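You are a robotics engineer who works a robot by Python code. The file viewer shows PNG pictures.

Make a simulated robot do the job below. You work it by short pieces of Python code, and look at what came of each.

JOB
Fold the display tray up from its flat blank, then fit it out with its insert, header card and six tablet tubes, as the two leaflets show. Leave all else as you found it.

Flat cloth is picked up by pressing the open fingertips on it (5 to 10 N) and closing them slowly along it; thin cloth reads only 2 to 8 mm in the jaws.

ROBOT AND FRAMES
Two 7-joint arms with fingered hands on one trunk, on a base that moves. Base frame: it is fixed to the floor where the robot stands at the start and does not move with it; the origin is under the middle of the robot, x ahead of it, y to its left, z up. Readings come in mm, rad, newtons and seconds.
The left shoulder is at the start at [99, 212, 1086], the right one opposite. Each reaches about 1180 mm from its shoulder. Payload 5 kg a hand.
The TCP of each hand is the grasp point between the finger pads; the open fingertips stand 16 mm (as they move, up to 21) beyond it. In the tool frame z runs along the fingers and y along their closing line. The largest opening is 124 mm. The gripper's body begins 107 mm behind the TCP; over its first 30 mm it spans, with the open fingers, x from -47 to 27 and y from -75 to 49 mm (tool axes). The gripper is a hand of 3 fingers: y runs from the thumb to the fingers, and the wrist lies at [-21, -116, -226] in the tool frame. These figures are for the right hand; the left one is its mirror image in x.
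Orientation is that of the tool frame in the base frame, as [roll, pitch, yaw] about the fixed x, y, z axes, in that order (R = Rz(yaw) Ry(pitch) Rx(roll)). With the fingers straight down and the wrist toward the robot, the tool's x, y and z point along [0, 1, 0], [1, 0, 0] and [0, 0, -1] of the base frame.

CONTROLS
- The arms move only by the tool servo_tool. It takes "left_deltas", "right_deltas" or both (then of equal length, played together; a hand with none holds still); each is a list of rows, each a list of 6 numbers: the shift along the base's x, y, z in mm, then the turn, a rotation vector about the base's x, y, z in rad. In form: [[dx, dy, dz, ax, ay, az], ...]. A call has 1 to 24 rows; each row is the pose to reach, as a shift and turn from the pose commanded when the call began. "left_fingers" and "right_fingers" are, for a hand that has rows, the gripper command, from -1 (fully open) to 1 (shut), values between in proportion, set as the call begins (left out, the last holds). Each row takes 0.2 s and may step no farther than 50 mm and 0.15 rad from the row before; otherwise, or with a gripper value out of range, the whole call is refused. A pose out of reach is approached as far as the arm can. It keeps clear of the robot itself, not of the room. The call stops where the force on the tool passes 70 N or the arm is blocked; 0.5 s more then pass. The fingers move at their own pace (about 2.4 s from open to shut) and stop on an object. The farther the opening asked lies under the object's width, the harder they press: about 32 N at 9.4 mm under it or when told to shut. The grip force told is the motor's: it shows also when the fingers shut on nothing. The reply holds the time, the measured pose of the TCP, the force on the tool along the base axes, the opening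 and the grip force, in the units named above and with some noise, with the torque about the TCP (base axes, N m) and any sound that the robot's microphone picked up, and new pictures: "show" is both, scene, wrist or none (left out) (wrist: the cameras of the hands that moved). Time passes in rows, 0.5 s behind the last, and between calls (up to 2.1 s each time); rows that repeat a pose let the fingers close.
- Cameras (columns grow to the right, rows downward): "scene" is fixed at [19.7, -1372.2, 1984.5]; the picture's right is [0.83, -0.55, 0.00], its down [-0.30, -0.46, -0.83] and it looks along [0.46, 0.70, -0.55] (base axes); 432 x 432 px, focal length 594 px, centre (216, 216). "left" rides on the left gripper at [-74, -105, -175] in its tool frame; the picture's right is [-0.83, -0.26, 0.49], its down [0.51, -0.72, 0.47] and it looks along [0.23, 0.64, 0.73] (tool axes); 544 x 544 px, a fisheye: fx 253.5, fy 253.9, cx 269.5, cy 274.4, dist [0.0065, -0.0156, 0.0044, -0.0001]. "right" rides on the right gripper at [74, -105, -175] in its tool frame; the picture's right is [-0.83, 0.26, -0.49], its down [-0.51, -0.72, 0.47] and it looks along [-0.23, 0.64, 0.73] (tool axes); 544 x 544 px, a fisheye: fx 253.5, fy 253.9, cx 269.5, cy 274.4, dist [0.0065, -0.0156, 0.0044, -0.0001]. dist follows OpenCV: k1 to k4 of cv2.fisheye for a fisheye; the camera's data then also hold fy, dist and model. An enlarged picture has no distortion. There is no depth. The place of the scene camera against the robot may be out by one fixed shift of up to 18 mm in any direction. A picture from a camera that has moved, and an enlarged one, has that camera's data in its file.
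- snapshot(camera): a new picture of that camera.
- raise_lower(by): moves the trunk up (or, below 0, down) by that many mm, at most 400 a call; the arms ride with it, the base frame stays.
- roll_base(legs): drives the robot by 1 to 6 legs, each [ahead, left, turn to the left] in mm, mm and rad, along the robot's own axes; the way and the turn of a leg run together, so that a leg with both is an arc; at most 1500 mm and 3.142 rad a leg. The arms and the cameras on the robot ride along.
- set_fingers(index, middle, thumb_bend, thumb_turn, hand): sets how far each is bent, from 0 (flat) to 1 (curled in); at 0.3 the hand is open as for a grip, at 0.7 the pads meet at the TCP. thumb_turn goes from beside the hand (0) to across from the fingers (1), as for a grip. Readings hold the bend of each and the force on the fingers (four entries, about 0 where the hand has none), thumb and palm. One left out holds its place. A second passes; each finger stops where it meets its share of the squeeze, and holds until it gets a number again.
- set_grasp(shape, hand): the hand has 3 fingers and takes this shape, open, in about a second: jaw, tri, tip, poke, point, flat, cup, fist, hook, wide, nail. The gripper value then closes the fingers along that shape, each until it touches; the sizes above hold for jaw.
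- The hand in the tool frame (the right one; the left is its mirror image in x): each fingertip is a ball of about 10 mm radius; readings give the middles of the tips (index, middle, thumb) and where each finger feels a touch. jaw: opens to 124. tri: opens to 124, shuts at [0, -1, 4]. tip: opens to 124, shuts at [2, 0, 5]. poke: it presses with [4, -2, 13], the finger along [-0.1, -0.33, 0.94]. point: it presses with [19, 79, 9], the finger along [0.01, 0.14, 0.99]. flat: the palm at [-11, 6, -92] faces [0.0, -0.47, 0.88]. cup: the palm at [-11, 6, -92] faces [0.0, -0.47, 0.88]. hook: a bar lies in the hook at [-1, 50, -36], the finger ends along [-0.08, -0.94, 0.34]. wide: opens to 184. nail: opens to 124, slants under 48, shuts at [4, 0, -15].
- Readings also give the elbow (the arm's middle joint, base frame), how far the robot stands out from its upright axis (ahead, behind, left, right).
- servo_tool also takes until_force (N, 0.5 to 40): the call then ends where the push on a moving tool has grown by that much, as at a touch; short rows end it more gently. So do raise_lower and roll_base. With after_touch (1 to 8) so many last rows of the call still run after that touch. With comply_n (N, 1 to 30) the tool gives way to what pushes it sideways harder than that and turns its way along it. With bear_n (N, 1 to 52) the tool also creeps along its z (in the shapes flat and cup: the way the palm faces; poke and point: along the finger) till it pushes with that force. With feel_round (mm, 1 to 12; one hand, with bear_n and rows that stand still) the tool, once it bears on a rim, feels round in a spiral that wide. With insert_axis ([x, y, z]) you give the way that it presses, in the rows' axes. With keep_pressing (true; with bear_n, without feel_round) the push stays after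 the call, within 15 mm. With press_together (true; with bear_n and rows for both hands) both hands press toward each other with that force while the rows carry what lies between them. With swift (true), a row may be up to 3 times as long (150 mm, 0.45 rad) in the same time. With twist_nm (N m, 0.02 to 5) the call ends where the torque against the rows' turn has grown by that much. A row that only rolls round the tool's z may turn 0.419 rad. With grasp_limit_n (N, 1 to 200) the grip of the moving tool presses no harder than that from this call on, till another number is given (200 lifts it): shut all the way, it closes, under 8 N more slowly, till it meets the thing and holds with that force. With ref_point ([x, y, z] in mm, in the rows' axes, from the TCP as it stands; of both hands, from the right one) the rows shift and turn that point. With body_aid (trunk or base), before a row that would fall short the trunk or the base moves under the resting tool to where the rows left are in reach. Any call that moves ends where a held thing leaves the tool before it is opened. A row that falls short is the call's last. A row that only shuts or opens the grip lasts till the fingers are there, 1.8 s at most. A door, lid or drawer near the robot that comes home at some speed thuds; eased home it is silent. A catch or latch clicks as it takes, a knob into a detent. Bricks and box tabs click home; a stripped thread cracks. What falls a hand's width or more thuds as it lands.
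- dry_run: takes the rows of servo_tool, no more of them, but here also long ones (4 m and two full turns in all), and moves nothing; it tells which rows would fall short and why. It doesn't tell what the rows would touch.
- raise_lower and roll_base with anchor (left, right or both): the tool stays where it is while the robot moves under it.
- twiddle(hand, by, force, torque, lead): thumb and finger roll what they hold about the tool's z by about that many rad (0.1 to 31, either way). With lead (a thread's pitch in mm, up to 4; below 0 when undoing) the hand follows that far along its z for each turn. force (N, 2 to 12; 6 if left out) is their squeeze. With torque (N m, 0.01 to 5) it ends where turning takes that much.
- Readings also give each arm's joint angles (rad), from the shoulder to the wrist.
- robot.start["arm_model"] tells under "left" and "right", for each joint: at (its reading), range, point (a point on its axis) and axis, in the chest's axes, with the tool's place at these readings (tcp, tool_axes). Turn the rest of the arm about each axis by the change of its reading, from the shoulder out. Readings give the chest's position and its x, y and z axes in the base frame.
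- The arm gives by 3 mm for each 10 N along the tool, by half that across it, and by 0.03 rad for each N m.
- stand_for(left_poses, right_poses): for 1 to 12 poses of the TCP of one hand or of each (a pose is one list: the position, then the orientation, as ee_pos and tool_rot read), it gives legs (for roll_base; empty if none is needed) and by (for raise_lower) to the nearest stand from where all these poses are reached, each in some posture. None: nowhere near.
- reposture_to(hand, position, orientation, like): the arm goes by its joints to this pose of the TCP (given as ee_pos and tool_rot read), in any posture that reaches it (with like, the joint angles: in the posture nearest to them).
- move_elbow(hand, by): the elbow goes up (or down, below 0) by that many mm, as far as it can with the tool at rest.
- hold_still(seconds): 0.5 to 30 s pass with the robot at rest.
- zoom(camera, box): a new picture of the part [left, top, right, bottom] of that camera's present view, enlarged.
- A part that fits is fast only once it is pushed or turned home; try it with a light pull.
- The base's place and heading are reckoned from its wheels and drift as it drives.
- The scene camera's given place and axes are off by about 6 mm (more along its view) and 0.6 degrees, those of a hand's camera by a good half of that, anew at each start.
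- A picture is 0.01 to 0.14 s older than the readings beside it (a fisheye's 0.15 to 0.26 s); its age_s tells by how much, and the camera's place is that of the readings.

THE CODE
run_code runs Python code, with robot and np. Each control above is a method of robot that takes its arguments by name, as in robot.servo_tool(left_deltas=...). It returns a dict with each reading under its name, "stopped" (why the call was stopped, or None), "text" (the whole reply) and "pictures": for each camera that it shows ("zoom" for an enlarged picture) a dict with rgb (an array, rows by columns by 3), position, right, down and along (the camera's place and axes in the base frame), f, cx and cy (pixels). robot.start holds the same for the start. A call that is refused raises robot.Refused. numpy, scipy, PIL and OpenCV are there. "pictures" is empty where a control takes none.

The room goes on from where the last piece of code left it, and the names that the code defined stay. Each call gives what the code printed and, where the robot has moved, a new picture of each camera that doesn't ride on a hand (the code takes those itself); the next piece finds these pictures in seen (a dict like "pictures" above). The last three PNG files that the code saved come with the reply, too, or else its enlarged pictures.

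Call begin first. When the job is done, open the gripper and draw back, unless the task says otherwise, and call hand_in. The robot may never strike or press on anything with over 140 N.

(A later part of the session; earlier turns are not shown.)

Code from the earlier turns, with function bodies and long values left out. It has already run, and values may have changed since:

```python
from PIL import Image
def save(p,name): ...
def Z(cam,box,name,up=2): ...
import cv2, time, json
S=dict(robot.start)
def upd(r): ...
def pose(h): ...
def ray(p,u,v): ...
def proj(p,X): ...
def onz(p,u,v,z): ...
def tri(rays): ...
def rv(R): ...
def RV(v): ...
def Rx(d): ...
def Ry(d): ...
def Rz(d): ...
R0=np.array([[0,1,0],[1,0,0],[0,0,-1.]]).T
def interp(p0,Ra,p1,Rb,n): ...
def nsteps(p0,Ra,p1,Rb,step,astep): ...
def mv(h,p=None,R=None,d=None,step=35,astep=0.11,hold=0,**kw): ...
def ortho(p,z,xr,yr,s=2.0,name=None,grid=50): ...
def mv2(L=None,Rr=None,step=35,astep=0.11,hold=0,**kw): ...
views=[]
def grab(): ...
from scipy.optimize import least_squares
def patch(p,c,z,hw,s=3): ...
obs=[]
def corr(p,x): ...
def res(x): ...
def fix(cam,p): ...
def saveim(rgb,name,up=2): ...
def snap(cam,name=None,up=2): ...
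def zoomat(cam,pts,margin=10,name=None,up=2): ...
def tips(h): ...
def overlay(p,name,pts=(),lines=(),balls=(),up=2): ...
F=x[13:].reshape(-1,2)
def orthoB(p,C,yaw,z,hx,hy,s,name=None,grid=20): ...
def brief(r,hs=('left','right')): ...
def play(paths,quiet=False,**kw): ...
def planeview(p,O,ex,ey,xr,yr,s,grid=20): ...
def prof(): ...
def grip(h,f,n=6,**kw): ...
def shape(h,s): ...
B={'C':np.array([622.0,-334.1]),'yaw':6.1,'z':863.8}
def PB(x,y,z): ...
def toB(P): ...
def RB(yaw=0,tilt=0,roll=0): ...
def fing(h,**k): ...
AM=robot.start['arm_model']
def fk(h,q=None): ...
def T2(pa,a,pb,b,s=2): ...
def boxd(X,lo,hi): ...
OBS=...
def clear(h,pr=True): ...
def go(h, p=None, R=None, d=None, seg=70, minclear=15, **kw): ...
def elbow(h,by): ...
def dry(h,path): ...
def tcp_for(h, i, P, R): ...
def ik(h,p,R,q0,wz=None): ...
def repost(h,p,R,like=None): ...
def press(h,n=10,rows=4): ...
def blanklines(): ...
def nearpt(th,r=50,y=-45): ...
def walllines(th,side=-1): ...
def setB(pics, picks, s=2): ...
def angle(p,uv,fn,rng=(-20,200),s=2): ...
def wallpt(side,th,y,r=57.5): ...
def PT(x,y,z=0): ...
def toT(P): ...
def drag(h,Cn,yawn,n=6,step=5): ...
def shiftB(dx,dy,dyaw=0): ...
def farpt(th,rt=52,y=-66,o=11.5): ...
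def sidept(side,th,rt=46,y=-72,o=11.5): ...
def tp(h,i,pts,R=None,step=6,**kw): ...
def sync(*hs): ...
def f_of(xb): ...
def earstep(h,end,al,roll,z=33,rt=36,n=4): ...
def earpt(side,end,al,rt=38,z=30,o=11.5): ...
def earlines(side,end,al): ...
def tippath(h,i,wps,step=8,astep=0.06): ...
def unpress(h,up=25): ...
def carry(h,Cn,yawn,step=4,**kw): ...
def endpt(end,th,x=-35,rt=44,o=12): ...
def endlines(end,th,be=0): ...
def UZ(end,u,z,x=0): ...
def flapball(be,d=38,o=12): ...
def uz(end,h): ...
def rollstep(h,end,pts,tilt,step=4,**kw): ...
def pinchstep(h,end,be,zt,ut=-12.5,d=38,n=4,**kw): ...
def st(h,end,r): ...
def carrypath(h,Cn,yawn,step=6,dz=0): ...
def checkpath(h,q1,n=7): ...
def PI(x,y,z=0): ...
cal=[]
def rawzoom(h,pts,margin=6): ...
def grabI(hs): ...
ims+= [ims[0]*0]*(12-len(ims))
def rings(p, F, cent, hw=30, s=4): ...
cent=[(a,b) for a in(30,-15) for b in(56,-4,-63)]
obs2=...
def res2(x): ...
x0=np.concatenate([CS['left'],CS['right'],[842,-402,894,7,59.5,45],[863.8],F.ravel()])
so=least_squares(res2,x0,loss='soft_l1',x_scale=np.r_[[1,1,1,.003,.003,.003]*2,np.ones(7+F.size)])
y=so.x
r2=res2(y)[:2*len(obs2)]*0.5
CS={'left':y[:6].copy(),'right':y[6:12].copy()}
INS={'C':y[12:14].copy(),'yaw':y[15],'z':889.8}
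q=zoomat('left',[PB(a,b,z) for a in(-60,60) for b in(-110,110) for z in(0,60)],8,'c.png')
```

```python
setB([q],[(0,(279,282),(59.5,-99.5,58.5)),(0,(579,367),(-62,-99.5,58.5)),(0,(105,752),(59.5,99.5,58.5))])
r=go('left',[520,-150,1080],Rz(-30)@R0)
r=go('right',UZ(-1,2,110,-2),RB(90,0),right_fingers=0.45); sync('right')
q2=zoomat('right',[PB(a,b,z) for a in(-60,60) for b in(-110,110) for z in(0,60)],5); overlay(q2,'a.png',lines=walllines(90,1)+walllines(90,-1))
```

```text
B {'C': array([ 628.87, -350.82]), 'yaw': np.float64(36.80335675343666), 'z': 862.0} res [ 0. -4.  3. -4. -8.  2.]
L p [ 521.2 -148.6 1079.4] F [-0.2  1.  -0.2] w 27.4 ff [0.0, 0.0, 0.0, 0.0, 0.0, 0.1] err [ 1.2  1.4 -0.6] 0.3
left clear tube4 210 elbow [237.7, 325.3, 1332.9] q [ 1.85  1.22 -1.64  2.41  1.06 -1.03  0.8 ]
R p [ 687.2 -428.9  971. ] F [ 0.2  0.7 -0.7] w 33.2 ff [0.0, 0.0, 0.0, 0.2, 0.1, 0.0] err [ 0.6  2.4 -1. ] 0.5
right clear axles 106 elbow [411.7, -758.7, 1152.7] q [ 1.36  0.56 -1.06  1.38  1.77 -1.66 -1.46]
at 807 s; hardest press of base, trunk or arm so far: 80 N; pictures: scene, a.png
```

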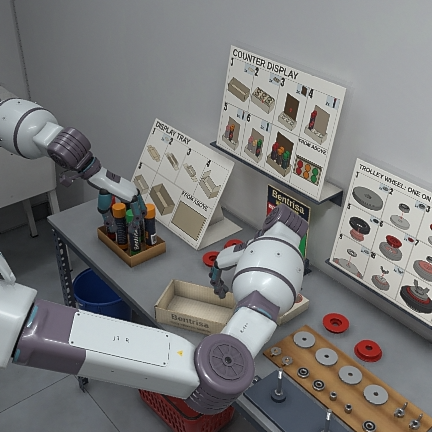

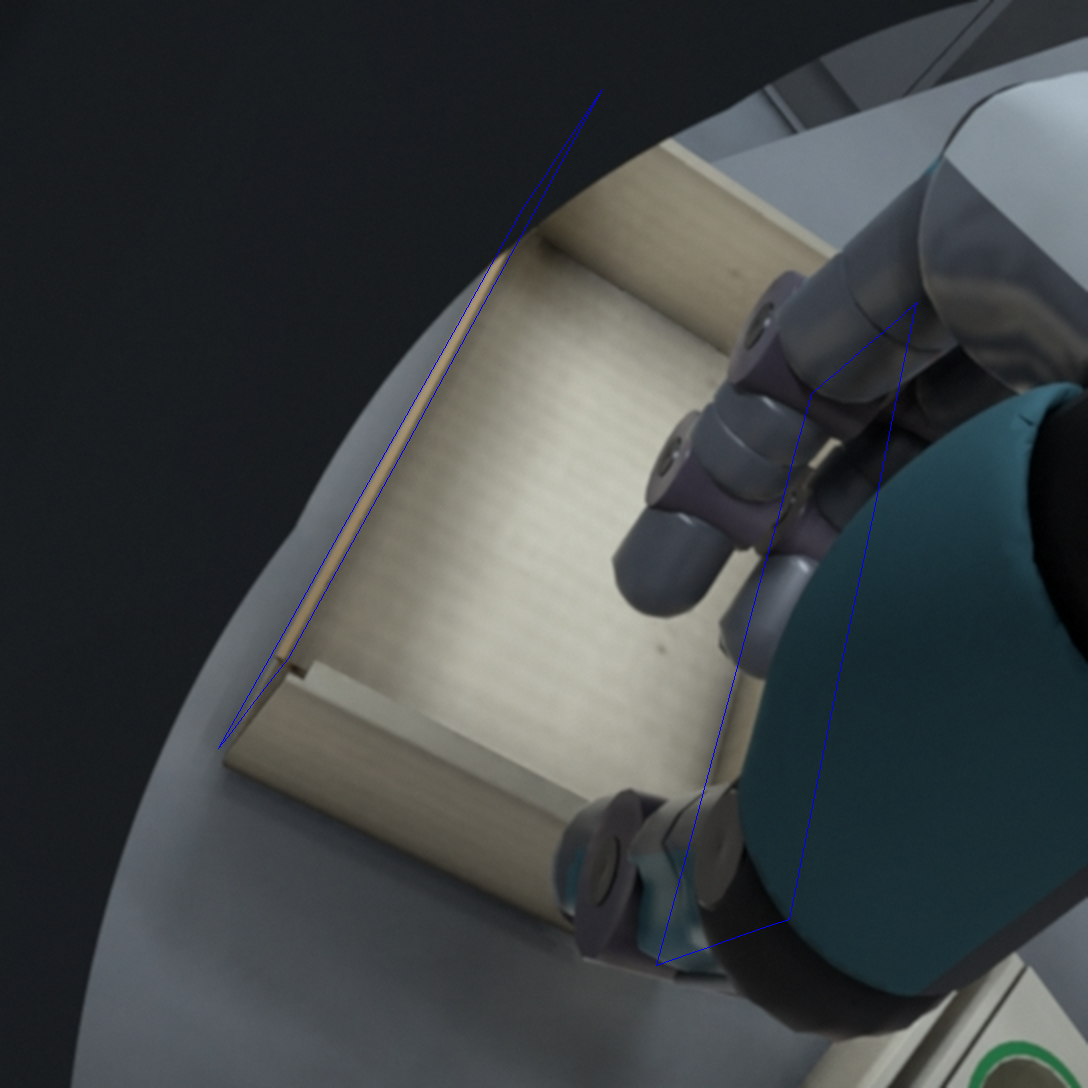

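```python
r=mv('right',UZ(-1,1,40,-2),step=7,quiet=True)
r=grip('right',1.0,n=8,quiet=True,grasp_limit_n=18); st('right',-1,r)
path=carrypath('right',PT(95,0),3.5,dz=1)
r=play({'right':path}); clear('right')
B['C']=PT(95,0)[:2]; B['yaw']=3.5
r=mv('right',d=[0,0,-1],quiet=True)
grip('right',0.6,n=5,quiet=True)
r=mv('right',d=[0,0,70],step=10,quiet=True)
r=mv2((PB(20,190,170),RB(-35,0)),(PB(20,-190,170),RB(35,0))); sync('left','right'); clear('left')
tpts=lambda:[PB(a,b,z) for a in(-62,62) for b in(-105,105) for z in(0,60)]
q=zoomat('left',tpts(),8); q2=zoomat('right',tpts(),8)
orthoB(q,B['C'],B['yaw'],920,80,125,4.5,'a.png',grid=10);orthoB(q2,B['C'],B['yaw'],920,80,125,4.5,'b.png',grid=10);
```

```text
[[9.4, 36.8], [8.5, 35.6], [-12.6, 37.5]] F [-0.2  0.1  0.6] [9.0, 7.0, 0.0, 0.0, 16.0, 0.0] 2.1 18.2
  >> heard: click, click
R p [ 630.3 -434.2  903.6] F [-0.7  0.5 -0.1] w 2.1 ff [8.8, 7.4, 0.0, 0.0, 16.2, 0.0] err [-0.2 -1.2  0.6] 0.2
  > right_touch: [[9.9, 3.1, 5.5], [-14.9, 0.6, 3.9], [-0.3, -5.6, 3.0]]
right clear axles 65 elbow [328.9, -838.6, 1111.2] q [ 1.15  0.76 -1.03  1.71  1.58 -1.23 -0.91]
L p [ 636.9 -139.3 1033.5] F [0.2 0.  0.2] w 27.4 ff [0.1, 0.0, 0.1, 0.0, 0.0, 0.0] err [2.1 2.9 1.5] 0.4
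R p [ 657.5 -522.6 1033.4] F [ 0.3 -0.3 -0.2] w 24.2 ff [0.0, 0.0, 0.0, 0.0, 0.0, 0.0] err [-0.5 -1.1  1.4] 0.5
left clear tube4 121 elbow [293.5, 293.6, 1319.4] q [ 1.8   1.08 -1.69  2.09  1.11 -0.88  0.62]
at 824 s; hardest press of base, trunk or arm so far: 80 N; pictures: scene, a.png, b.png
```

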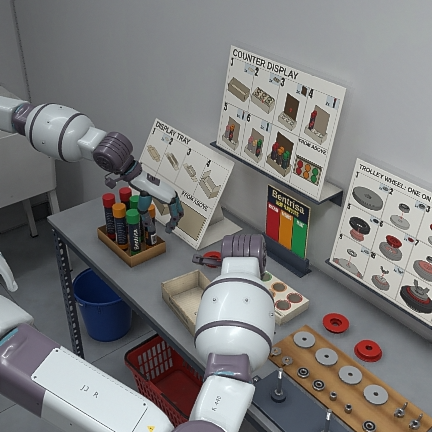

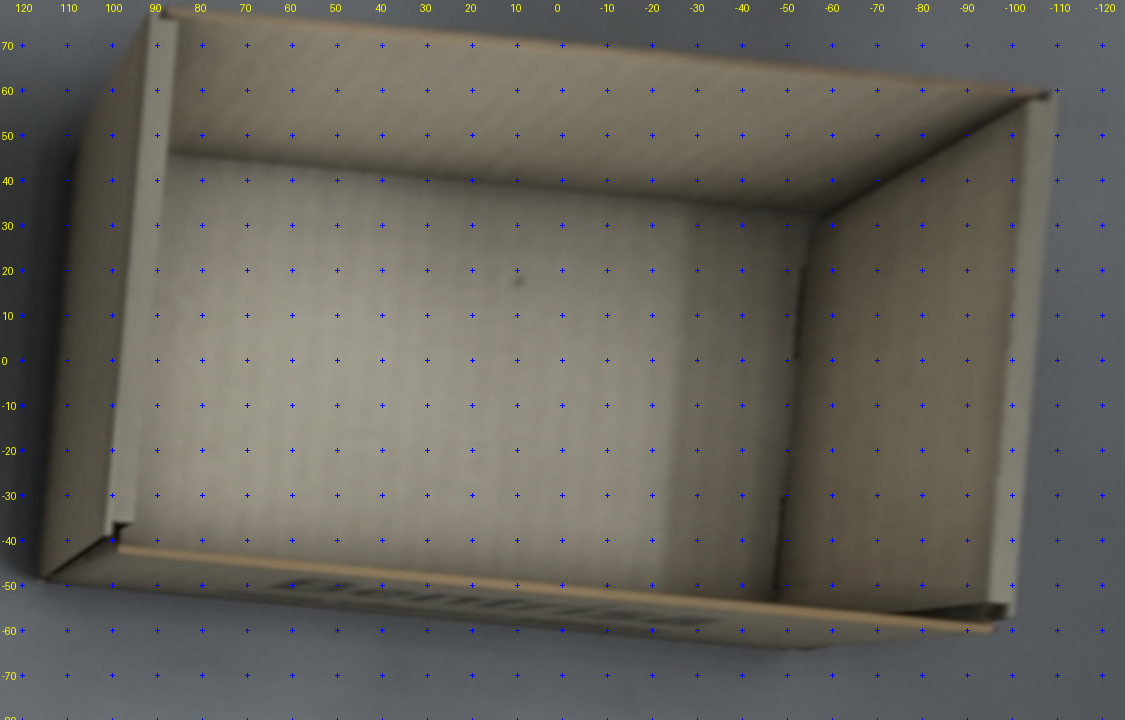

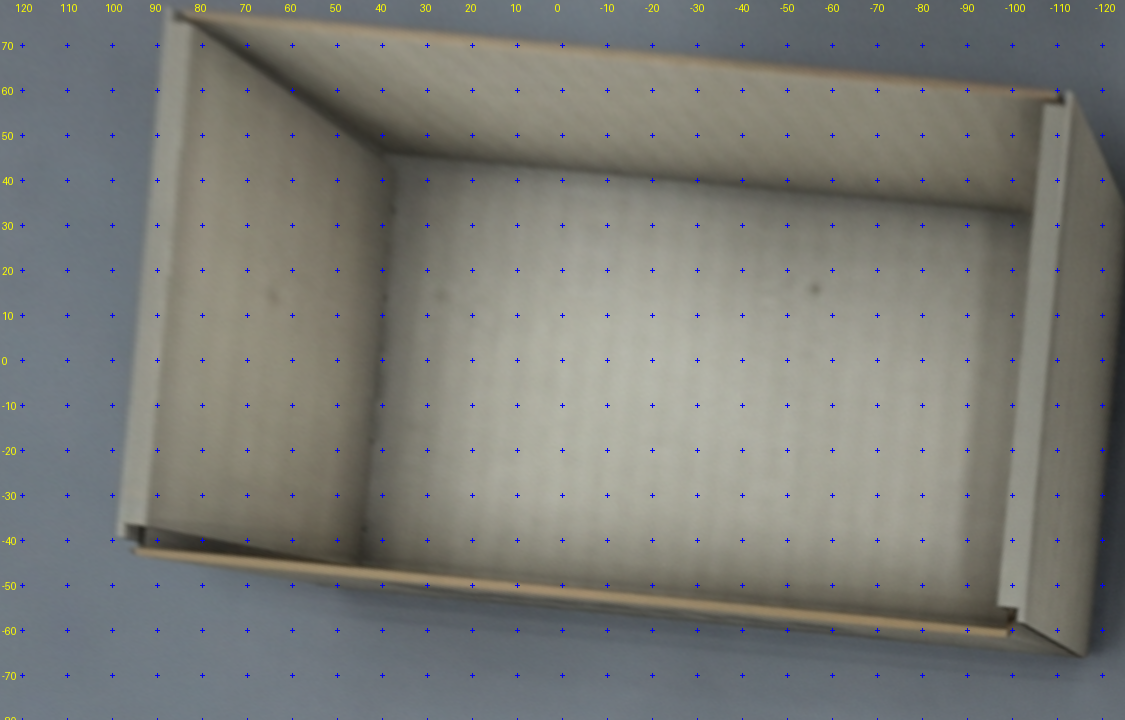

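```python
import inspect
shiftB(8.5,-5.7,-5.2)
pl=snap('left','l.png'); pr=snap('right','r.png'); ps=snap('scene','s.png')
print(pose('left'),pose('right'))
```

```text
B [ 635.26 -338.25] -1.7000000000000002 T [103.21  -6.11  -1.8 ]
(array([ 636.9, -139.4, 1033.4]), array([[ 0.52,  0.85, -0.01],
       [ 0.85, -0.52, -0.  ],
       [-0.  , -0.  , -1.  ]])) (array([ 657.5, -522.6, 1033.4]), array([[-0.63,  0.78,  0.01],
       [ 0.78,  0.63, -0.  ],
       [-0.01,  0.  , -1.  ]]))
at 824 s; hardest press of base, trunk or arm so far: 80 N; pictures: l.png, r.png, s.png
```

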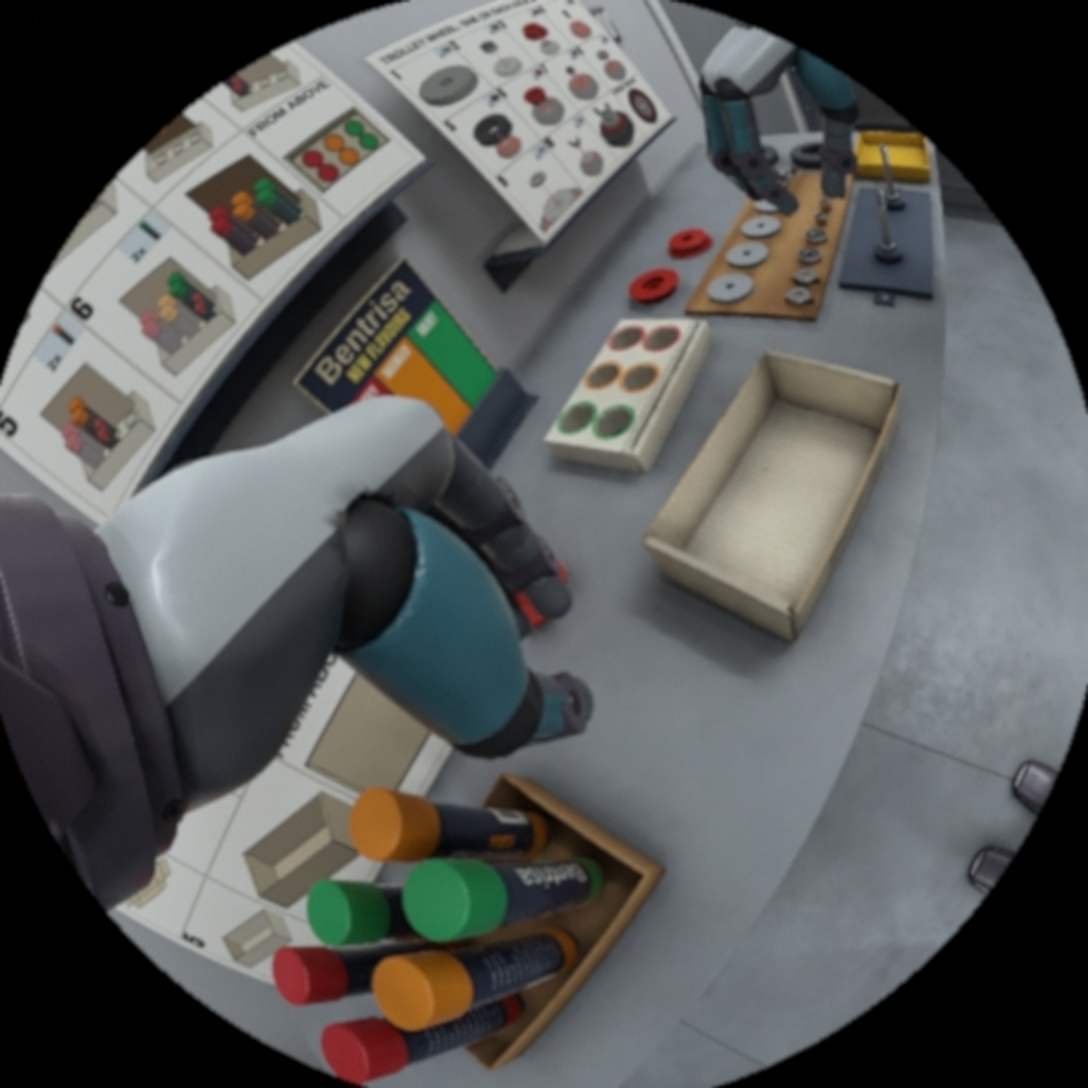

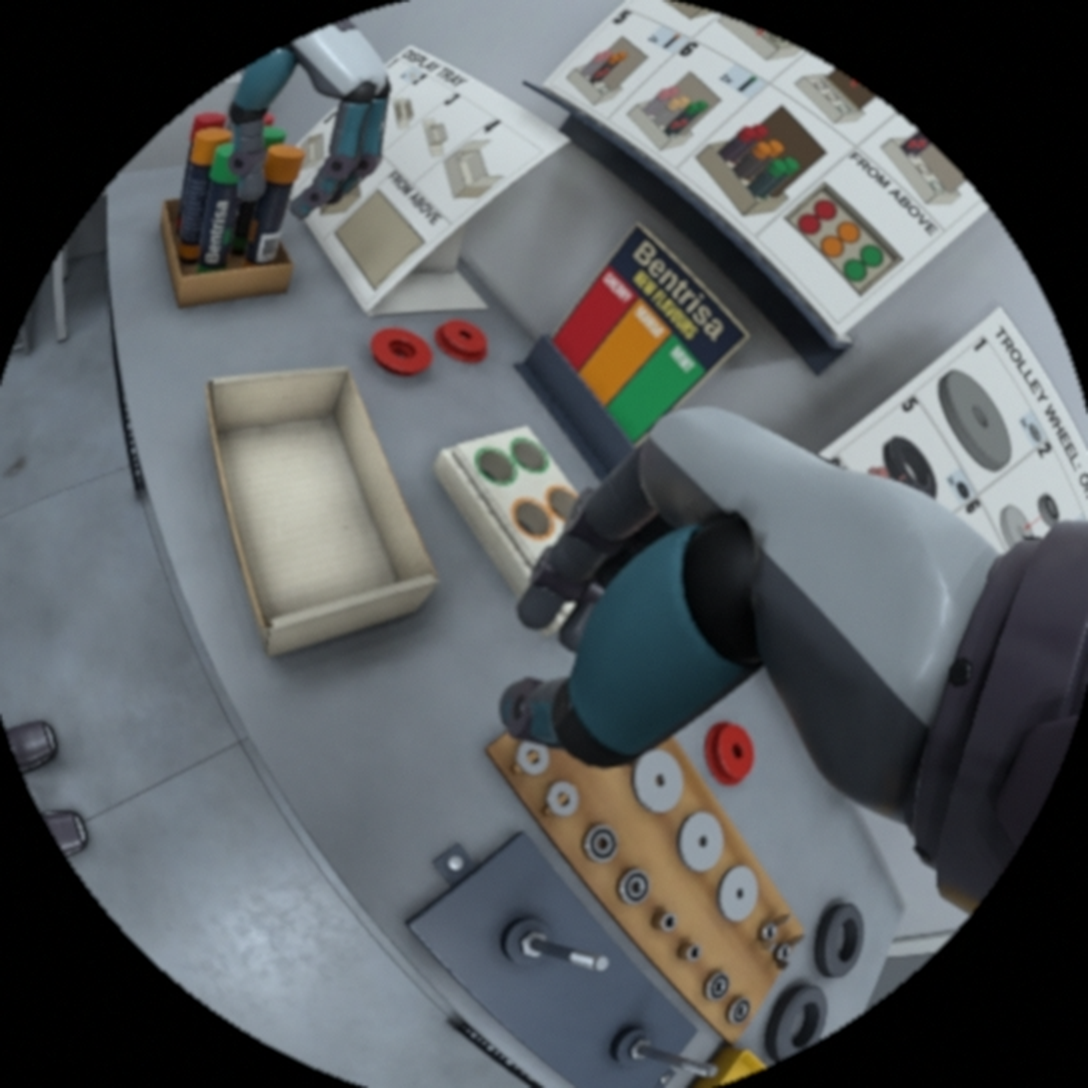

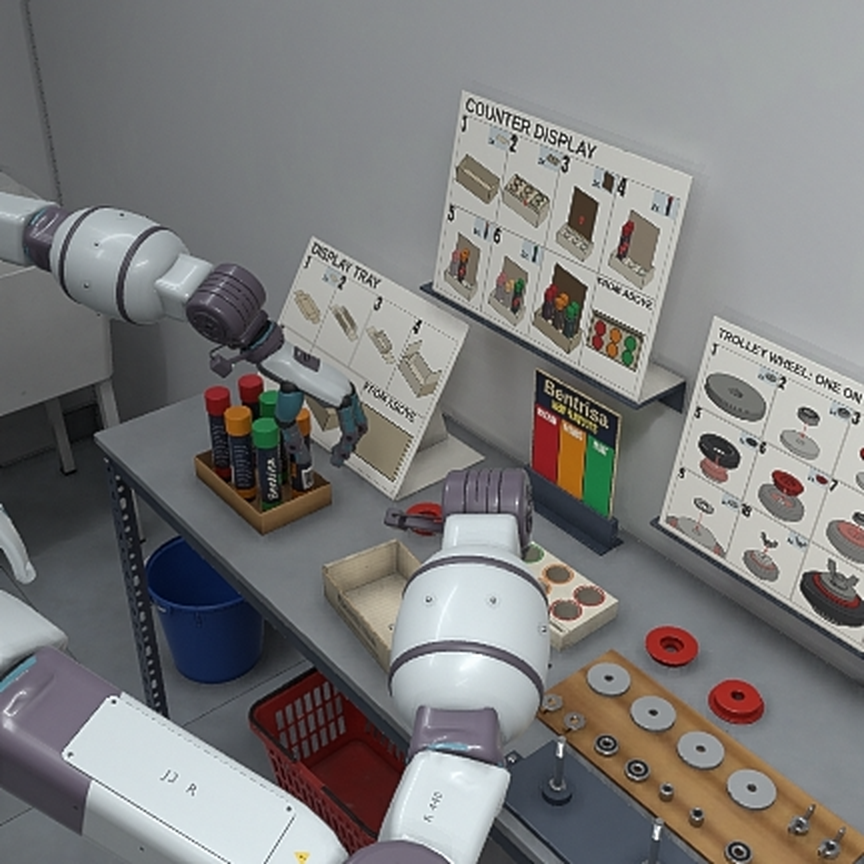

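```python
zl=zoomat('left',np.array([PB(-62,-101,0),PB(62,-101,0),PB(62,-101,60),PB(-62,-101,60),PB(0,-70,0)]),4,'a.png')
zr=zoomat('right',np.array([PB(-62,101,0),PB(62,101,0),PB(62,101,60),PB(-62,101,60),PB(0,70,0)]),4,'b.png')
```

```text
at 824 s; hardest press of base, trunk or arm so far: 80 N; pictures: a.png, b.png
```

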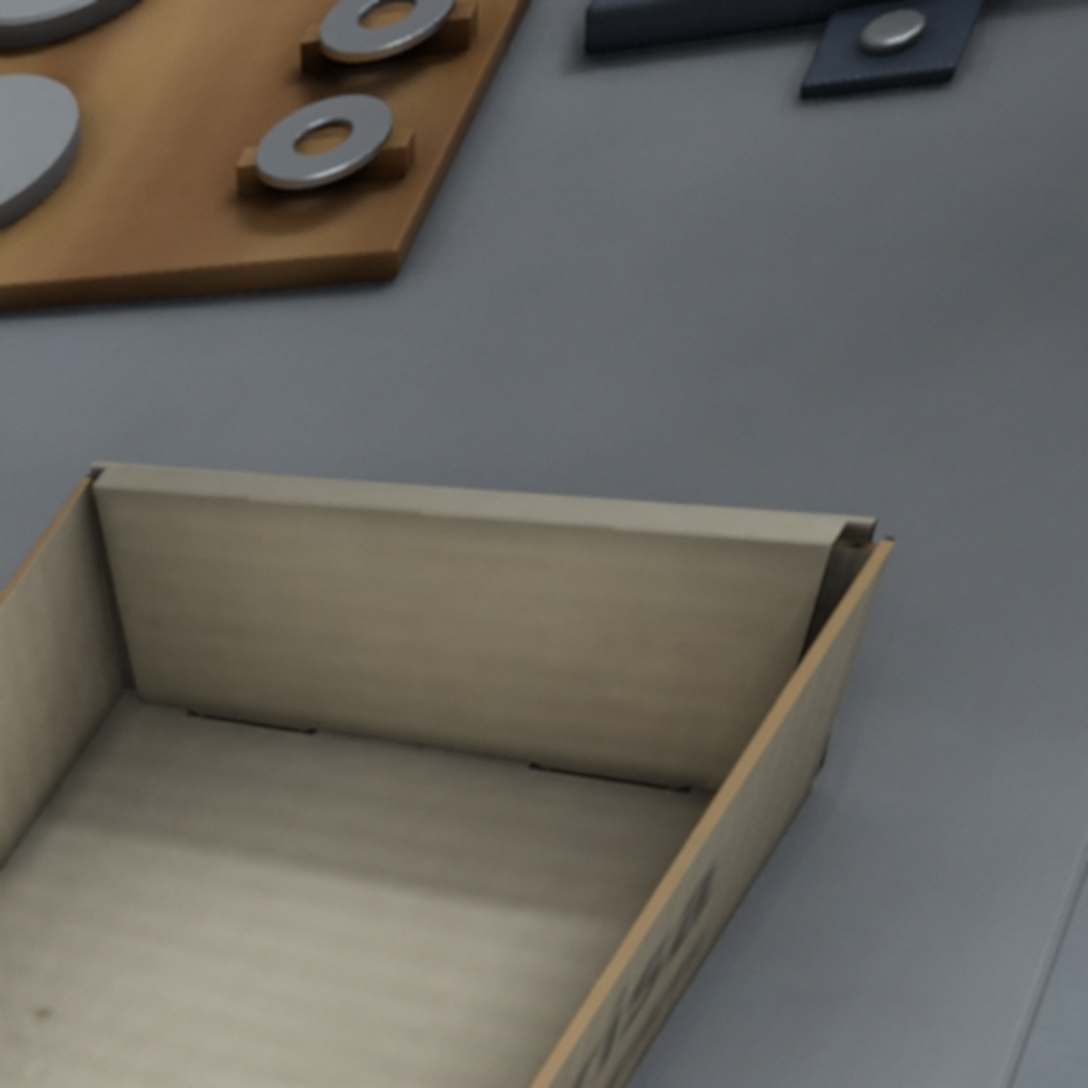

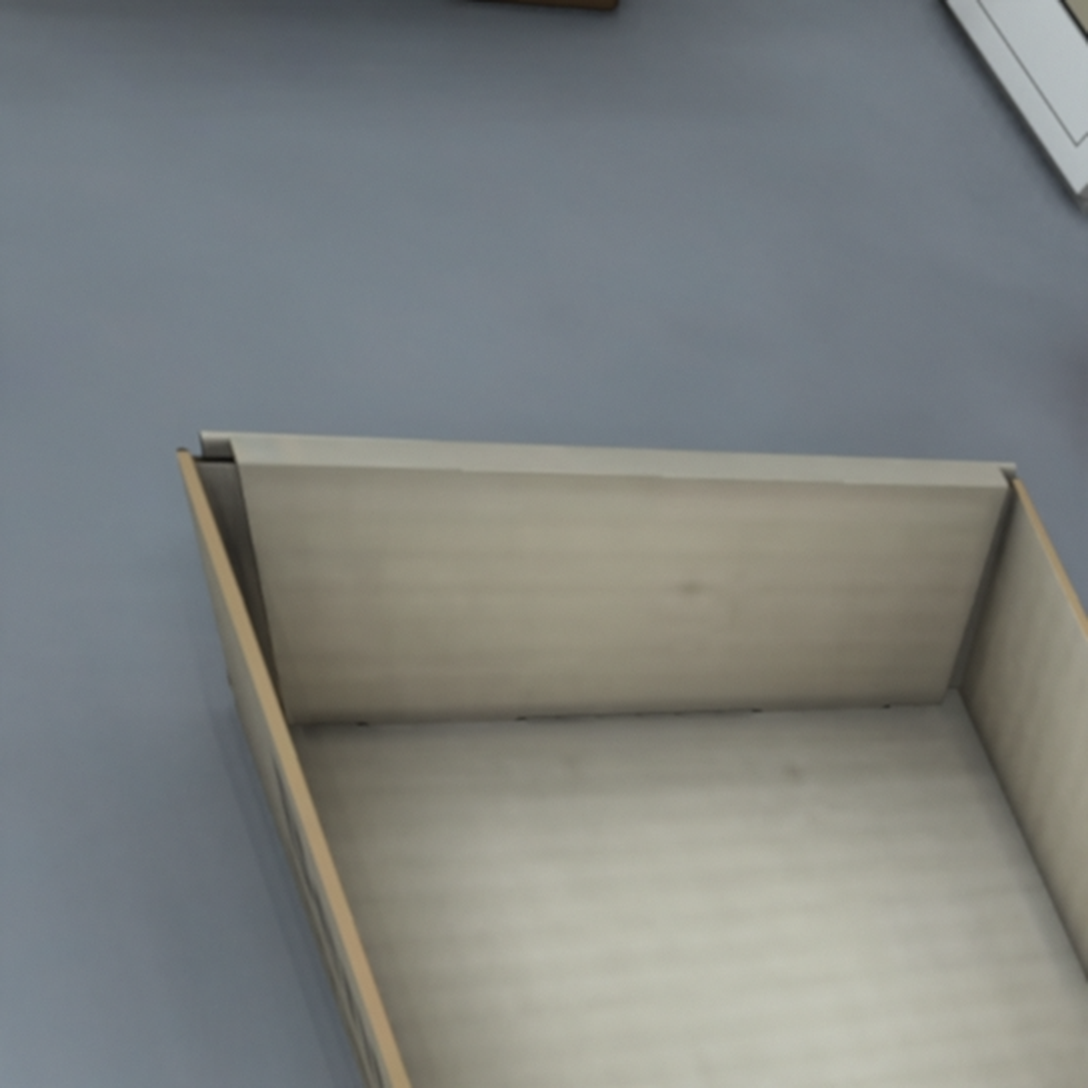

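```python
sync('left','right')
q,e=ik('left',UZ(1,3,120),RB(-90),np.array(S['left_joint angles'])); print(q.round(2),e); checkpath('left',q,4)
r=go('left',UZ(1,3,150),RB(-90),seg=40)
st('left',1,r)
```

```text
[ 1.55  0.81 -1.44  1.77  1.79 -1.03 -0.79] 0.04759999875306224
elb [ 294.  294. 1319.] wr [ 552.  -61. 1258.] tcp [ 638. -140. 1032.] cam [ 511. -148. 1208.]
elb [ 327.  270. 1296.] wr [ 592.  -81. 1245.] tcp [ 638. -162. 1008.] cam [ 523. -145. 1191.]
elb [ 355.  242. 1268.] wr [ 629. -103. 1229.] tcp [ 638. -195.  991.] cam [ 541. -139. 1177.]
elb [ 377.  212. 1236.] wr [ 663. -125. 1208.] tcp [ 638. -240.  982.] cam [ 567. -133. 1157.]
L p [ 637.5 -242.  1011.7] F [ 1.  -0.3 -0.2] w 27.4 ff [0.1, 0.0, 0.0, 0.1, 0.1, 0.1] err [-0.7 -1.7 -0.3] 0.4
left clear tube4 121 elbow [385.7, 216.0, 1287.4] q [ 1.72  0.82 -1.6   1.78  1.9  -0.96 -0.8 ]
[[28.7, 144.4], [28.1, 144.9], [-19.5, 145.5]] F [ 1.  -0.3 -0.2] [0.1, 0.0, 0.0, 0.1, 0.1, 0.1] 27.4 0.0
at 828 s; hardest press of base, trunk or arm so far: 80 N; pictures: scene
```

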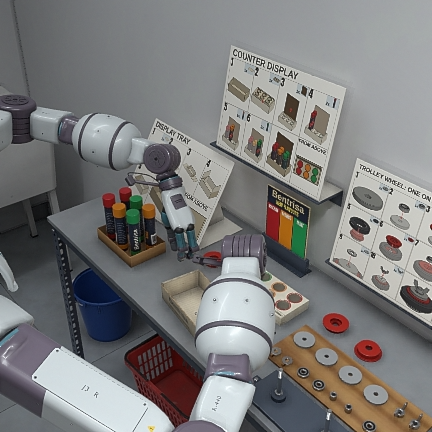

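```python
r=go('left',UZ(1,3.5,75),seg=40)
r=mv('left',UZ(1,3.5,33),step=8,until_force=5); st('left',1,r); clear('left')
r=grip('left',1,n=8,grasp_limit_n=18); st('left',1,r)
zr=zoomat('right',np.array([PB(-62,101,0),PB(62,101,0),PB(62,101,60),PB(-62,101,60),PB(0,70,0)]),4,'b.png')
```

```text
L p [ 636.1 -242.   935.9] F [0.1 0.4 0.5] w 27.4 ff [0.0, 0.0, 0.0, 0.1, 0.1, 0.0] err [-2.1 -1.2 -1.1] 0.4
left clear tube4 56 elbow [385.8, 206.4, 1259.1] q [ 1.64  0.8  -1.66  1.74  1.87 -0.88 -0.86]
L p [ 637.4 -240.6  894.9] F [-0.3 -1.1 -0.9] w 27.4 ff [0.0, 0.0, 0.0, 0.1, 0.1, 0.1] err [-0.8  0.2 -0.1] 0.4
[[27.3, 27.6], [26.7, 28.1], [-20.9, 28.7]] F [-0.3 -1.1 -0.9] [0.0, 0.0, 0.0, 0.1, 0.1, 0.1] 27.4 0.1
left clear tube4 18 elbow [384.3, 204.0, 1234.8] q [ 1.58  0.78 -1.66  1.7   1.84 -0.85 -0.9 ]
L p [ 637.4 -240.4  894.9] F [0.9 0.2 0. ] w 4.2 ff [9.7, 5.9, 0.0, 0.0, 15.6, 0.1] err [-0.8  0.4 -0.1] 0.4
  > left_mean force: [0.01, -0.12, 0.02]
  > left_touch: [[-8.3, 2.3, 4.2], [15.5, 0.8, 4.7], [0.1, -5.2, 2.1]]
  > right_mean force: [-0.04, 0.06, 0.09]
  > heard: click, click
[[11.6, 28.8], [11.7, 28.1], [-9.9, 29.4]] F [0.9 0.2 0. ] [9.7, 5.9, 0.0, 0.0, 15.6, 0.1] 4.2 17.6
  >> heard: click, click
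at 835 s; hardest press of base, trunk or arm so far: 80 N; pictures: scene, b.png
```

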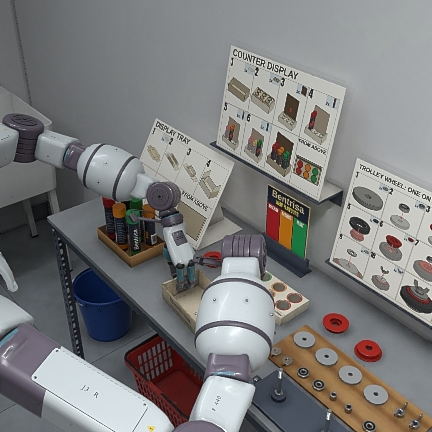

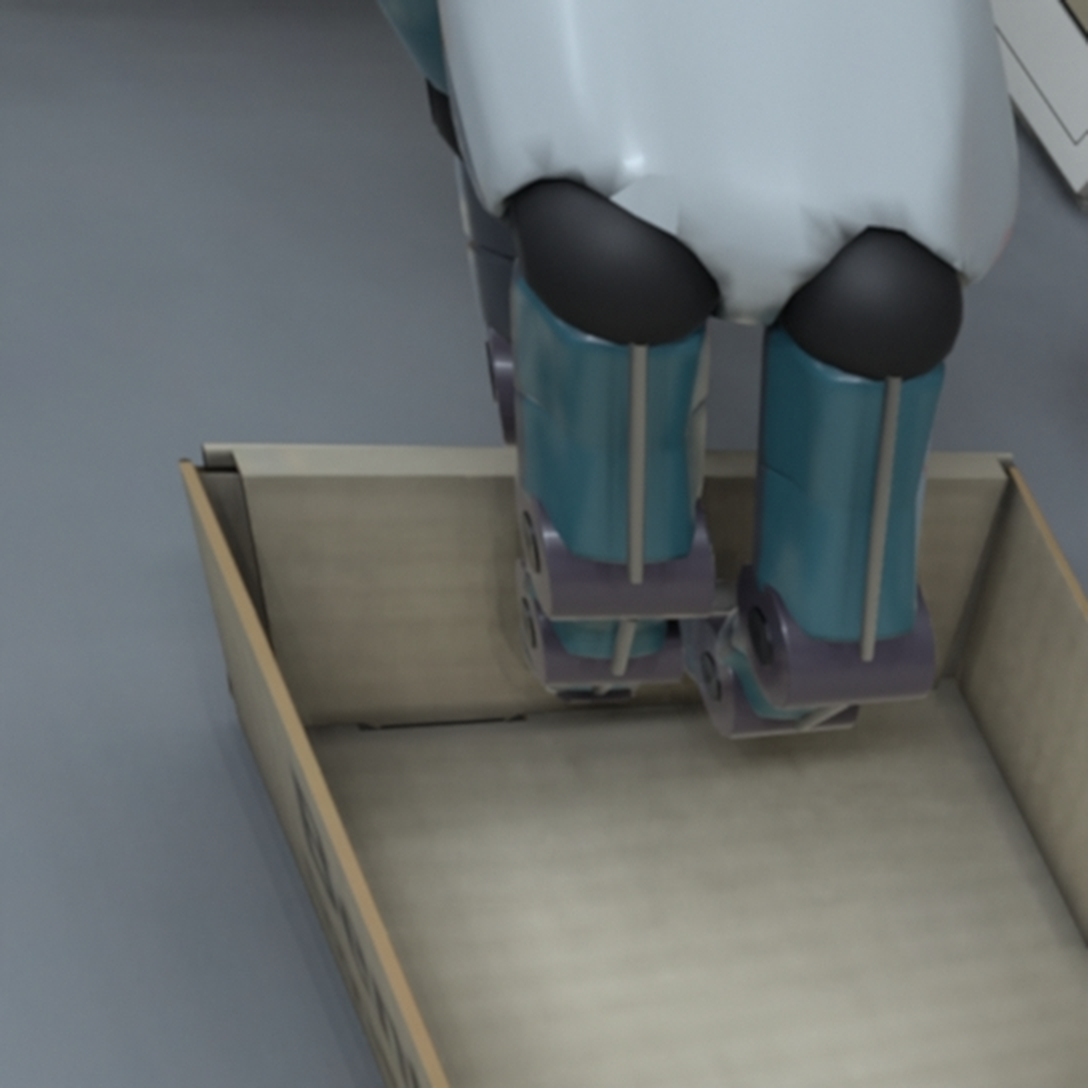

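```python
r=grip('left',0.55,n=6); st('left',1,r)
r=mv('left',UZ(1,3.5,90),step=15); r=go('left',UZ(1,3.5,170))
r=go('left',[637,-139,1060],Rz(-31)@R0,seg=50)
box=np.array([PB(x,y,z) for x in(-62,62) for y in(-101,101) for z in (0,60)])
zl=zoomat('left',box,4); zr=zoomat('right',box,4)
a=orthoB(zl,B['C'],B['yaw'],919,80,120,4.5,'a.png'); b=orthoB(zr,B['C'],B['yaw'],919,80,120,4.5,'b.png')
zr2=zoomat('right',np.array([PB(-62,101,0),PB(62,101,0),PB(62,101,60),PB(-62,101,60),PB(0,70,0)]),4,'c.png')
```

```text
L p [ 637.5 -240.4  894.9] F [ 0.1  0.5 -0.5] w 29.4 ff [0.1, 0.1, 0.0, 0.1, 0.0, 0.0] err [-0.7  0.4 -0.1] 0.4
  > left_mean force: [0.08, -0.06, 0.17]
  > right_mean force: [-0.03, 0.08, 0.04]
[[25.9, 28.2], [25.9, 28.4], [-21.9, 29.6]] F [ 0.1  0.5 -0.5] [0.1, 0.1, 0.0, 0.1, 0.0, 0.0] 29.4 0.0
L p [ 638.3 -242.4  951.3] F [-0.4  0.  -0.5] w 29.4 ff [0.0, 0.0, 0.0, 0.0, 0.0, 0.1] err [ 0.1 -1.6 -0.7] 0.4
L p [ 637.6 -240.3 1030.9] F [0.2 0.4 0.1] w 29.4 ff [0.0, 0.0, 0.0, 0.0, 0.0, 0.1] err [-0.6  0.5 -1.1] 0.5
left clear tube4 138 elbow [386.2, 218.3, 1299.6] q [ 1.75  0.83 -1.6   1.79  1.92 -0.98 -0.79]
L p [ 637.2 -139.4 1059. ] F [-0.6 -0.9  0.7] w 29.4 ff [0.0, 0.1, 0.1, 0.1, 0.0, 0.0] err [ 0.2 -0.4 -1. ] 0.4
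left clear tube4 147 elbow [291.5, 296.9, 1334.2] q [ 1.85  1.08 -1.7   2.11  1.13 -0.91  0.64]
at 845 s; hardest press of base, trunk or arm so far: 80 N; pictures: scene, a.png, b.png, c.png
```

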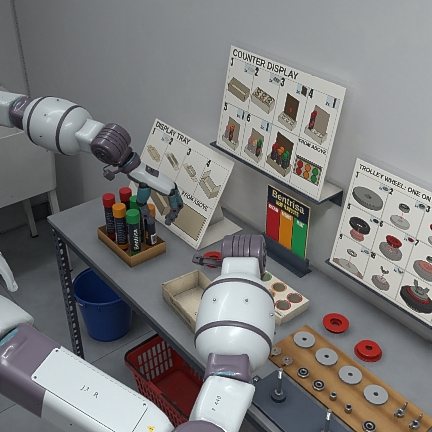

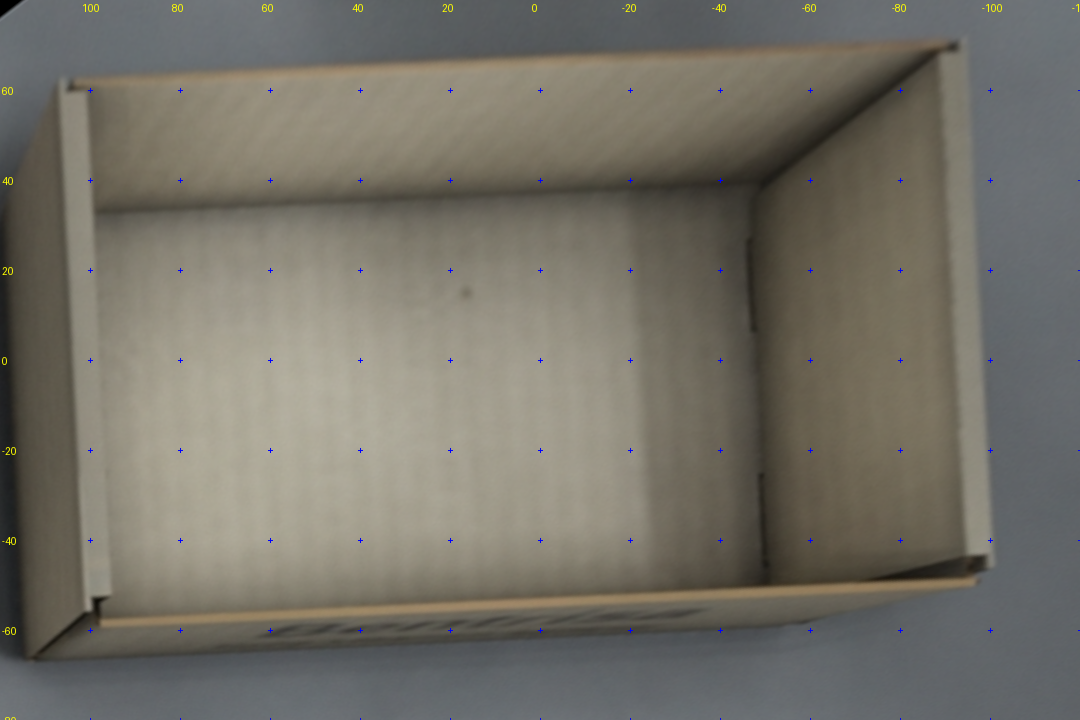

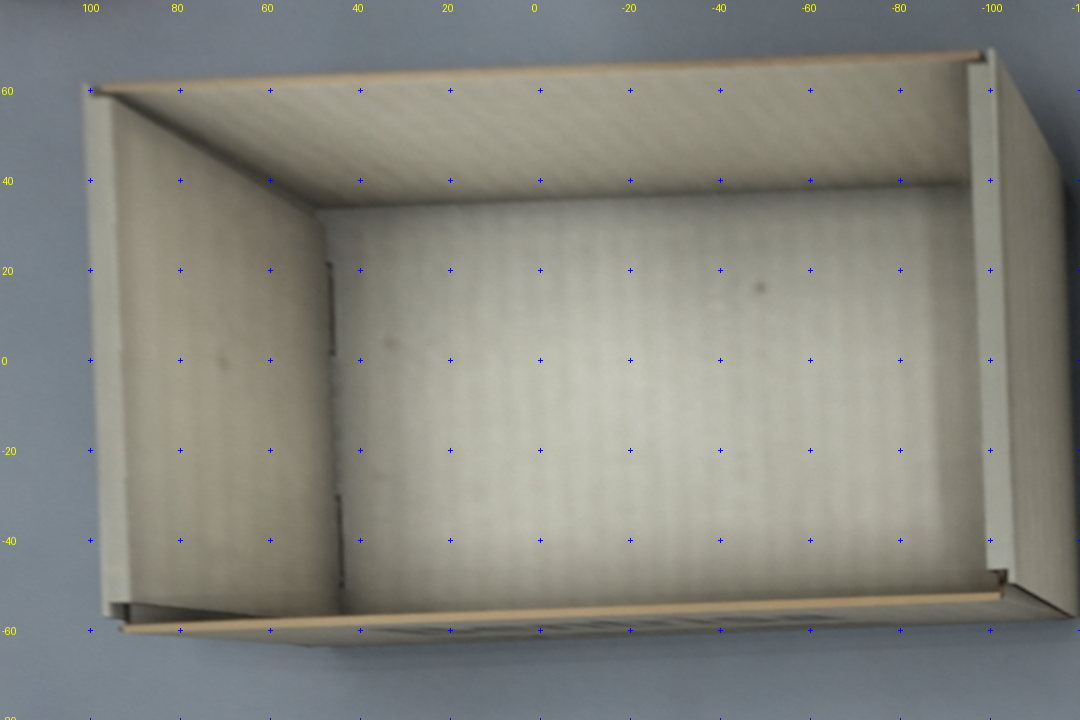

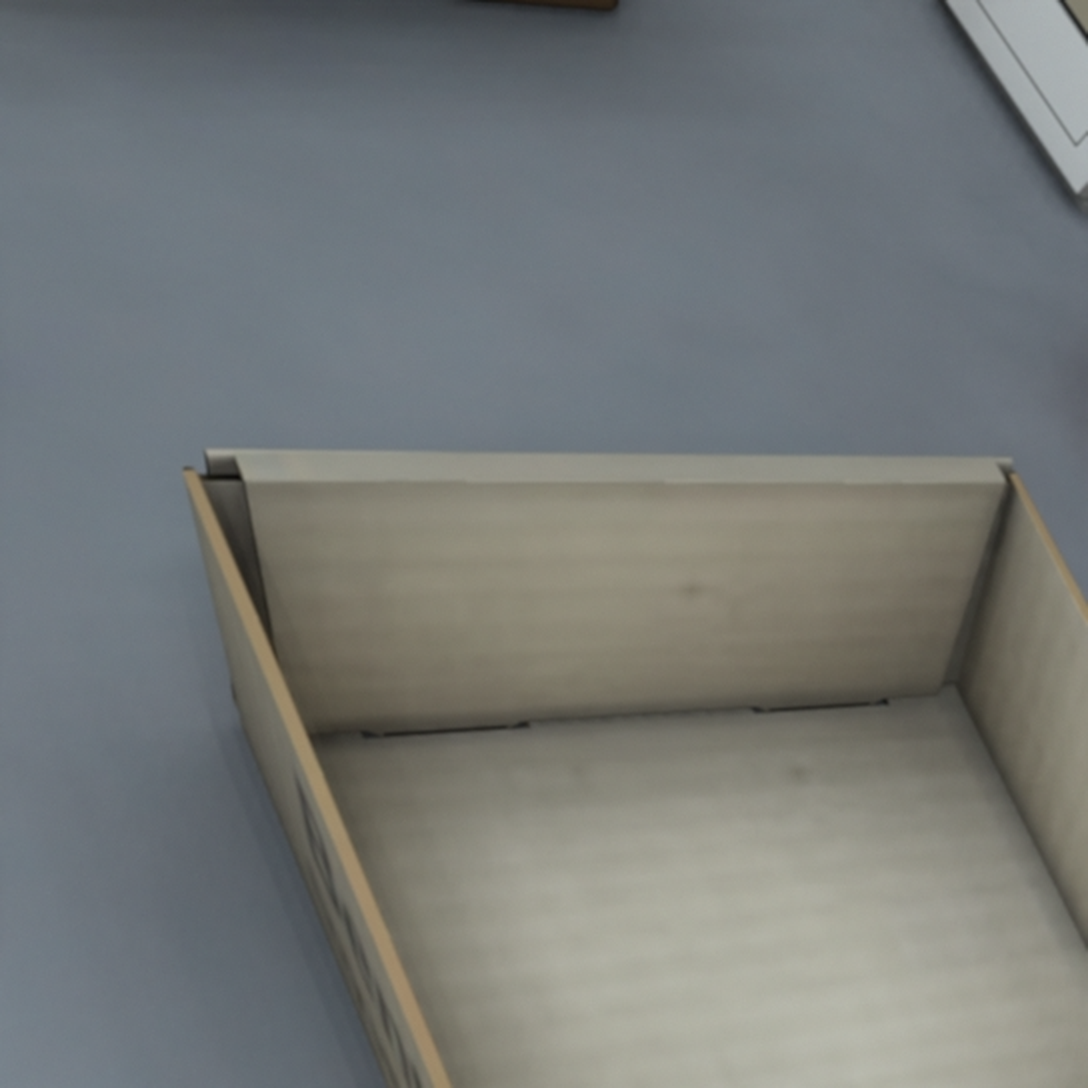

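```python
def o2w(u,v,z,hx=80,hy=120,s=4.5,C=None,yaw=None):
    C=B['C'] if C is None else C; yaw=B['yaw'] if yaw is None else yaw
    return Rz(yaw)@np.array([hx-v/s,hy-u/s,0])+[C[0],C[1],z]
def tri2(pa,Pa,pb,Pb):
    oa=np.array(pa['position']); ob=np.array(pb['position']); da=Pa-oa; db=Pb-ob; da/=np.linalg.norm(da); db/=np.linalg.norm(db)
    t=np.linalg.lstsq(np.stack([da,-db],1),ob-oa,rcond=None)[0]; A=oa+da*t[0]; Bq=ob+db*t[1]
    return (A+Bq)/2,np.linalg.norm(A-Bq)
prs={'stain':((466,293),(760,287)),'nearL':((101,623),(122,629)),'nearR':((975,582),(1001,596)),'farL':((76,84),(95,91)),'farR':((953,45),(979,55)),'flapLn':((110,597),(129,602)),'flapRn':((968,554),(989,570)),'flapLf':((86,91),(111,98)),'flapRf':((938,54),(968,64))}
for k,(a_,b_) in prs.items():
    P,e=tri2(zl,o2w(*a_,919),zr,o2w(*b_,919)); print(k,toB(P).round(1),round(e,1))
```

```text
stain [ 42.2 -17.3  -4.5] 1.9
nearL [-58.5  96.5  53.6] 1.6
nearR [ -49.9 -100.7   52.4] 3.5
farL [ 62.3 102.4  54. ] 1.5
farR [ 71.8 -95.7  52.1] 2.1
flapLn [-52.6  94.6  53.9] 1.3
flapRn [-44.  -98.3  53.3] 3.8
flapLf [61.3 99.8 53. ] 1.5
flapRf [ 70.2 -92.9  51.4] 2.1
at 845 s; hardest press of base, trunk or arm so far: 80 N; pictures: none, as the robot has not moved
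```

```python
shiftB(6.4,0.6,2.6)
print(np.round(AM['right']['range'],2).tolist()); print(np.round(AM['left']['range'],2).tolist())
def sweep(h,pa,pb,ya,yb,q0,n=9):
    q=np.array(q0)
    for t in np.linspace(0,1,n):
        p=pa*(1-t)+pb*t; y=ya*(1-t)+yb*t
        q,e=ik(h,p,Rz(y)@R0,q); P,tt,Rm,_=fk(h,q)
        print(h[0],round(y),q.round(2),round(e,1),'elb',P[3].round(),'wr',P[5].round())
pa=PI(-22.5,0,0); pa[2]=960; pb=PB(14,0,100)
print(pa,pb)
sweep('right',pa,pb,97,-89,S['right_joint angles']); print()
sweep('right',pb,pa,91,-83,S['right_joint angles']); print()
sweep('left',pa,pb,-83,91,S['left_joint angles'])
```

```text
B [ 641.67 -337.84] 0.8999999999999999 T [109.63  -6.4   -1.8 ]
[[-1.15, 2.97], [-0.4, 2.57], [-2.57, 2.57], [0.03, 2.51], [-2.86, 2.86], [-2.01, 2.01], [-3.0, 3.0]]
[[-1.15, 2.97], [-0.4, 2.57], [-2.57, 2.57], [0.03, 2.51], [-2.86, 2.86], [-2.01, 2.01], [-3.0, 3.0]]
[ 822.72 -404.99  960.  ] [ 655.67 -337.62  962.  ]
r 97 [ 1.37  0.37 -0.9   1.02  1.55 -1.49 -1.23] 0.1 elb [ 448. -681. 1147.] wr [ 858. -517. 1185.]
r 74 [ 1.26  0.47 -0.86  1.32  1.37 -1.29 -0.72] 0.0 elb [ 409. -728. 1112.] wr [ 790. -514. 1186.]
r 50 [ 1.16  0.52 -0.82  1.55  1.06 -1.22 -0.18] 0.0 elb [ 378. -747. 1082.] wr [ 724. -491. 1186.]
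r 27 [ 1.07  0.5  -0.78  1.72  0.7  -1.32  0.33] 0.0 elb [ 358. -739. 1050.] wr [ 667. -452. 1186.]
r 4 [ 1.02  0.43 -0.78  1.81  0.4  -1.54  0.74] 0.0 elb [ 351. -708. 1024.] wr [ 625. -401. 1187.]
r -19 [ 1.2   0.47 -1.07  1.83  0.39 -1.73  1.33] 0.0 elb [ 394. -722. 1083.] wr [ 602. -345. 1187.]
r -42 [ 1.71  0.45 -1.72  1.79  0.84 -1.74  2.11] 0.1 elb [ 474. -709. 1269.] wr [ 598. -292. 1187.]
r -66 [ 1.93  0.3  -1.98  1.71  1.24 -1.72  2.58] 0.0 elb [ 500. -643. 1357.] wr [ 610. -249. 1187.]
r -89 [ 2.    0.2  -2.08  1.61  1.56 -1.71  2.91] 0.4 elb [ 506. -596. 1389.] wr [ 633. -222. 1188.]

r 91 [ 1.23  0.59 -1.01  1.68  1.49 -1.28 -0.71] 0.0 elb [ 382. -772. 1111.] wr [ 679. -453. 1188.]
r 69 [ 1.18  0.62 -0.98  1.76  1.26 -1.19 -0.31] 0.0 elb [ 365. -785. 1101.] wr [ 656. -462. 1187.]
r 48 [ 1.14  0.61 -0.94  1.81  0.97 -1.2   0.11] 0.0 elb [ 356. -783. 1085.] wr [ 635. -454. 1187.]
r 26 [ 1.1   0.56 -0.9   1.84  0.69 -1.32  0.5 ] 0.0 elb [ 355. -764. 1067.] wr [ 623. -432. 1187.]
r 4 [ 1.09  0.49 -0.89  1.81  0.46 -1.5   0.83] 0.0 elb [ 364. -733. 1053.] wr [ 625. -401. 1187.]
r -18 [ 1.1   0.4  -0.88  1.74  0.29 -1.7   1.11] 0.0 elb [ 380. -692. 1046.] wr [ 643. -365. 1186.]
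r -40 [ 1.47  0.45 -1.36  1.6   0.59 -1.74  1.72] 0.1 elb [ 449. -710. 1178.] wr [ 678. -331. 1186.]
r -61 [ 1.74  0.36 -1.72  1.42  0.95 -1.73  2.16] 0.0 elb [ 490. -667. 1279.] wr [ 728. -305. 1186.]
r -83 [ 1.85  0.22 -1.94  1.18  1.28 -1.72  2.42] 0.0 elb [ 507. -606. 1325.] wr [ 788. -293. 1185.]

l -83 [ 1.56  0.29 -1.36  1.07  1.72 -1.06 -0.82] 0.1 elb [ 486.   -9. 1209.] wr [ 830. -287. 1186.]
l -61 [ 1.54  0.4  -1.39  1.34  1.4  -0.92 -0.19] 0.0 elb [ 469.   45. 1204.] wr [ 765. -285. 1186.]
l -40 [ 1.49  0.45 -1.36  1.53  0.99 -1.    0.43] 0.0 elb [ 454.   67. 1186.] wr [ 705. -298. 1186.]
l -18 [ 1.44  0.45 -1.34  1.66  0.71 -1.23  0.92] 0.0 elb [ 447.   66. 1166.] wr [ 656. -324. 1186.]
l 4 [ 1.41  0.41 -1.32  1.72  0.55 -1.51  1.29] 0.0 elb [ 448.   48. 1150.] wr [ 622. -358. 1187.]
l 26 [ 1.52  0.37 -1.47  1.72  0.62 -1.72  1.73] 0.0 elb [ 470.   28. 1189.] wr [ 605. -394. 1187.]
l 48 [ 1.81  0.28 -1.83  1.68  1.   -1.72  2.28] 0.0 elb [ 503.  -11. 1307.] wr [ 603. -425. 1187.]
l 69 [ 1.94  0.18 -2.01  1.61  1.34 -1.71  2.65] 0.0 elb [ 510.  -55. 1366.] wr [ 616. -447. 1187.]
l 91 [ 2.15  0.02 -2.3   1.54  1.81 -1.52  2.92] 0.4 elb [ 500. -127. 1454.] wr [ 637. -454. 1188.]
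at 845 s; hardest press of base, trunk or arm so far: 80 N; pictures: none, as the robot has not moved
```

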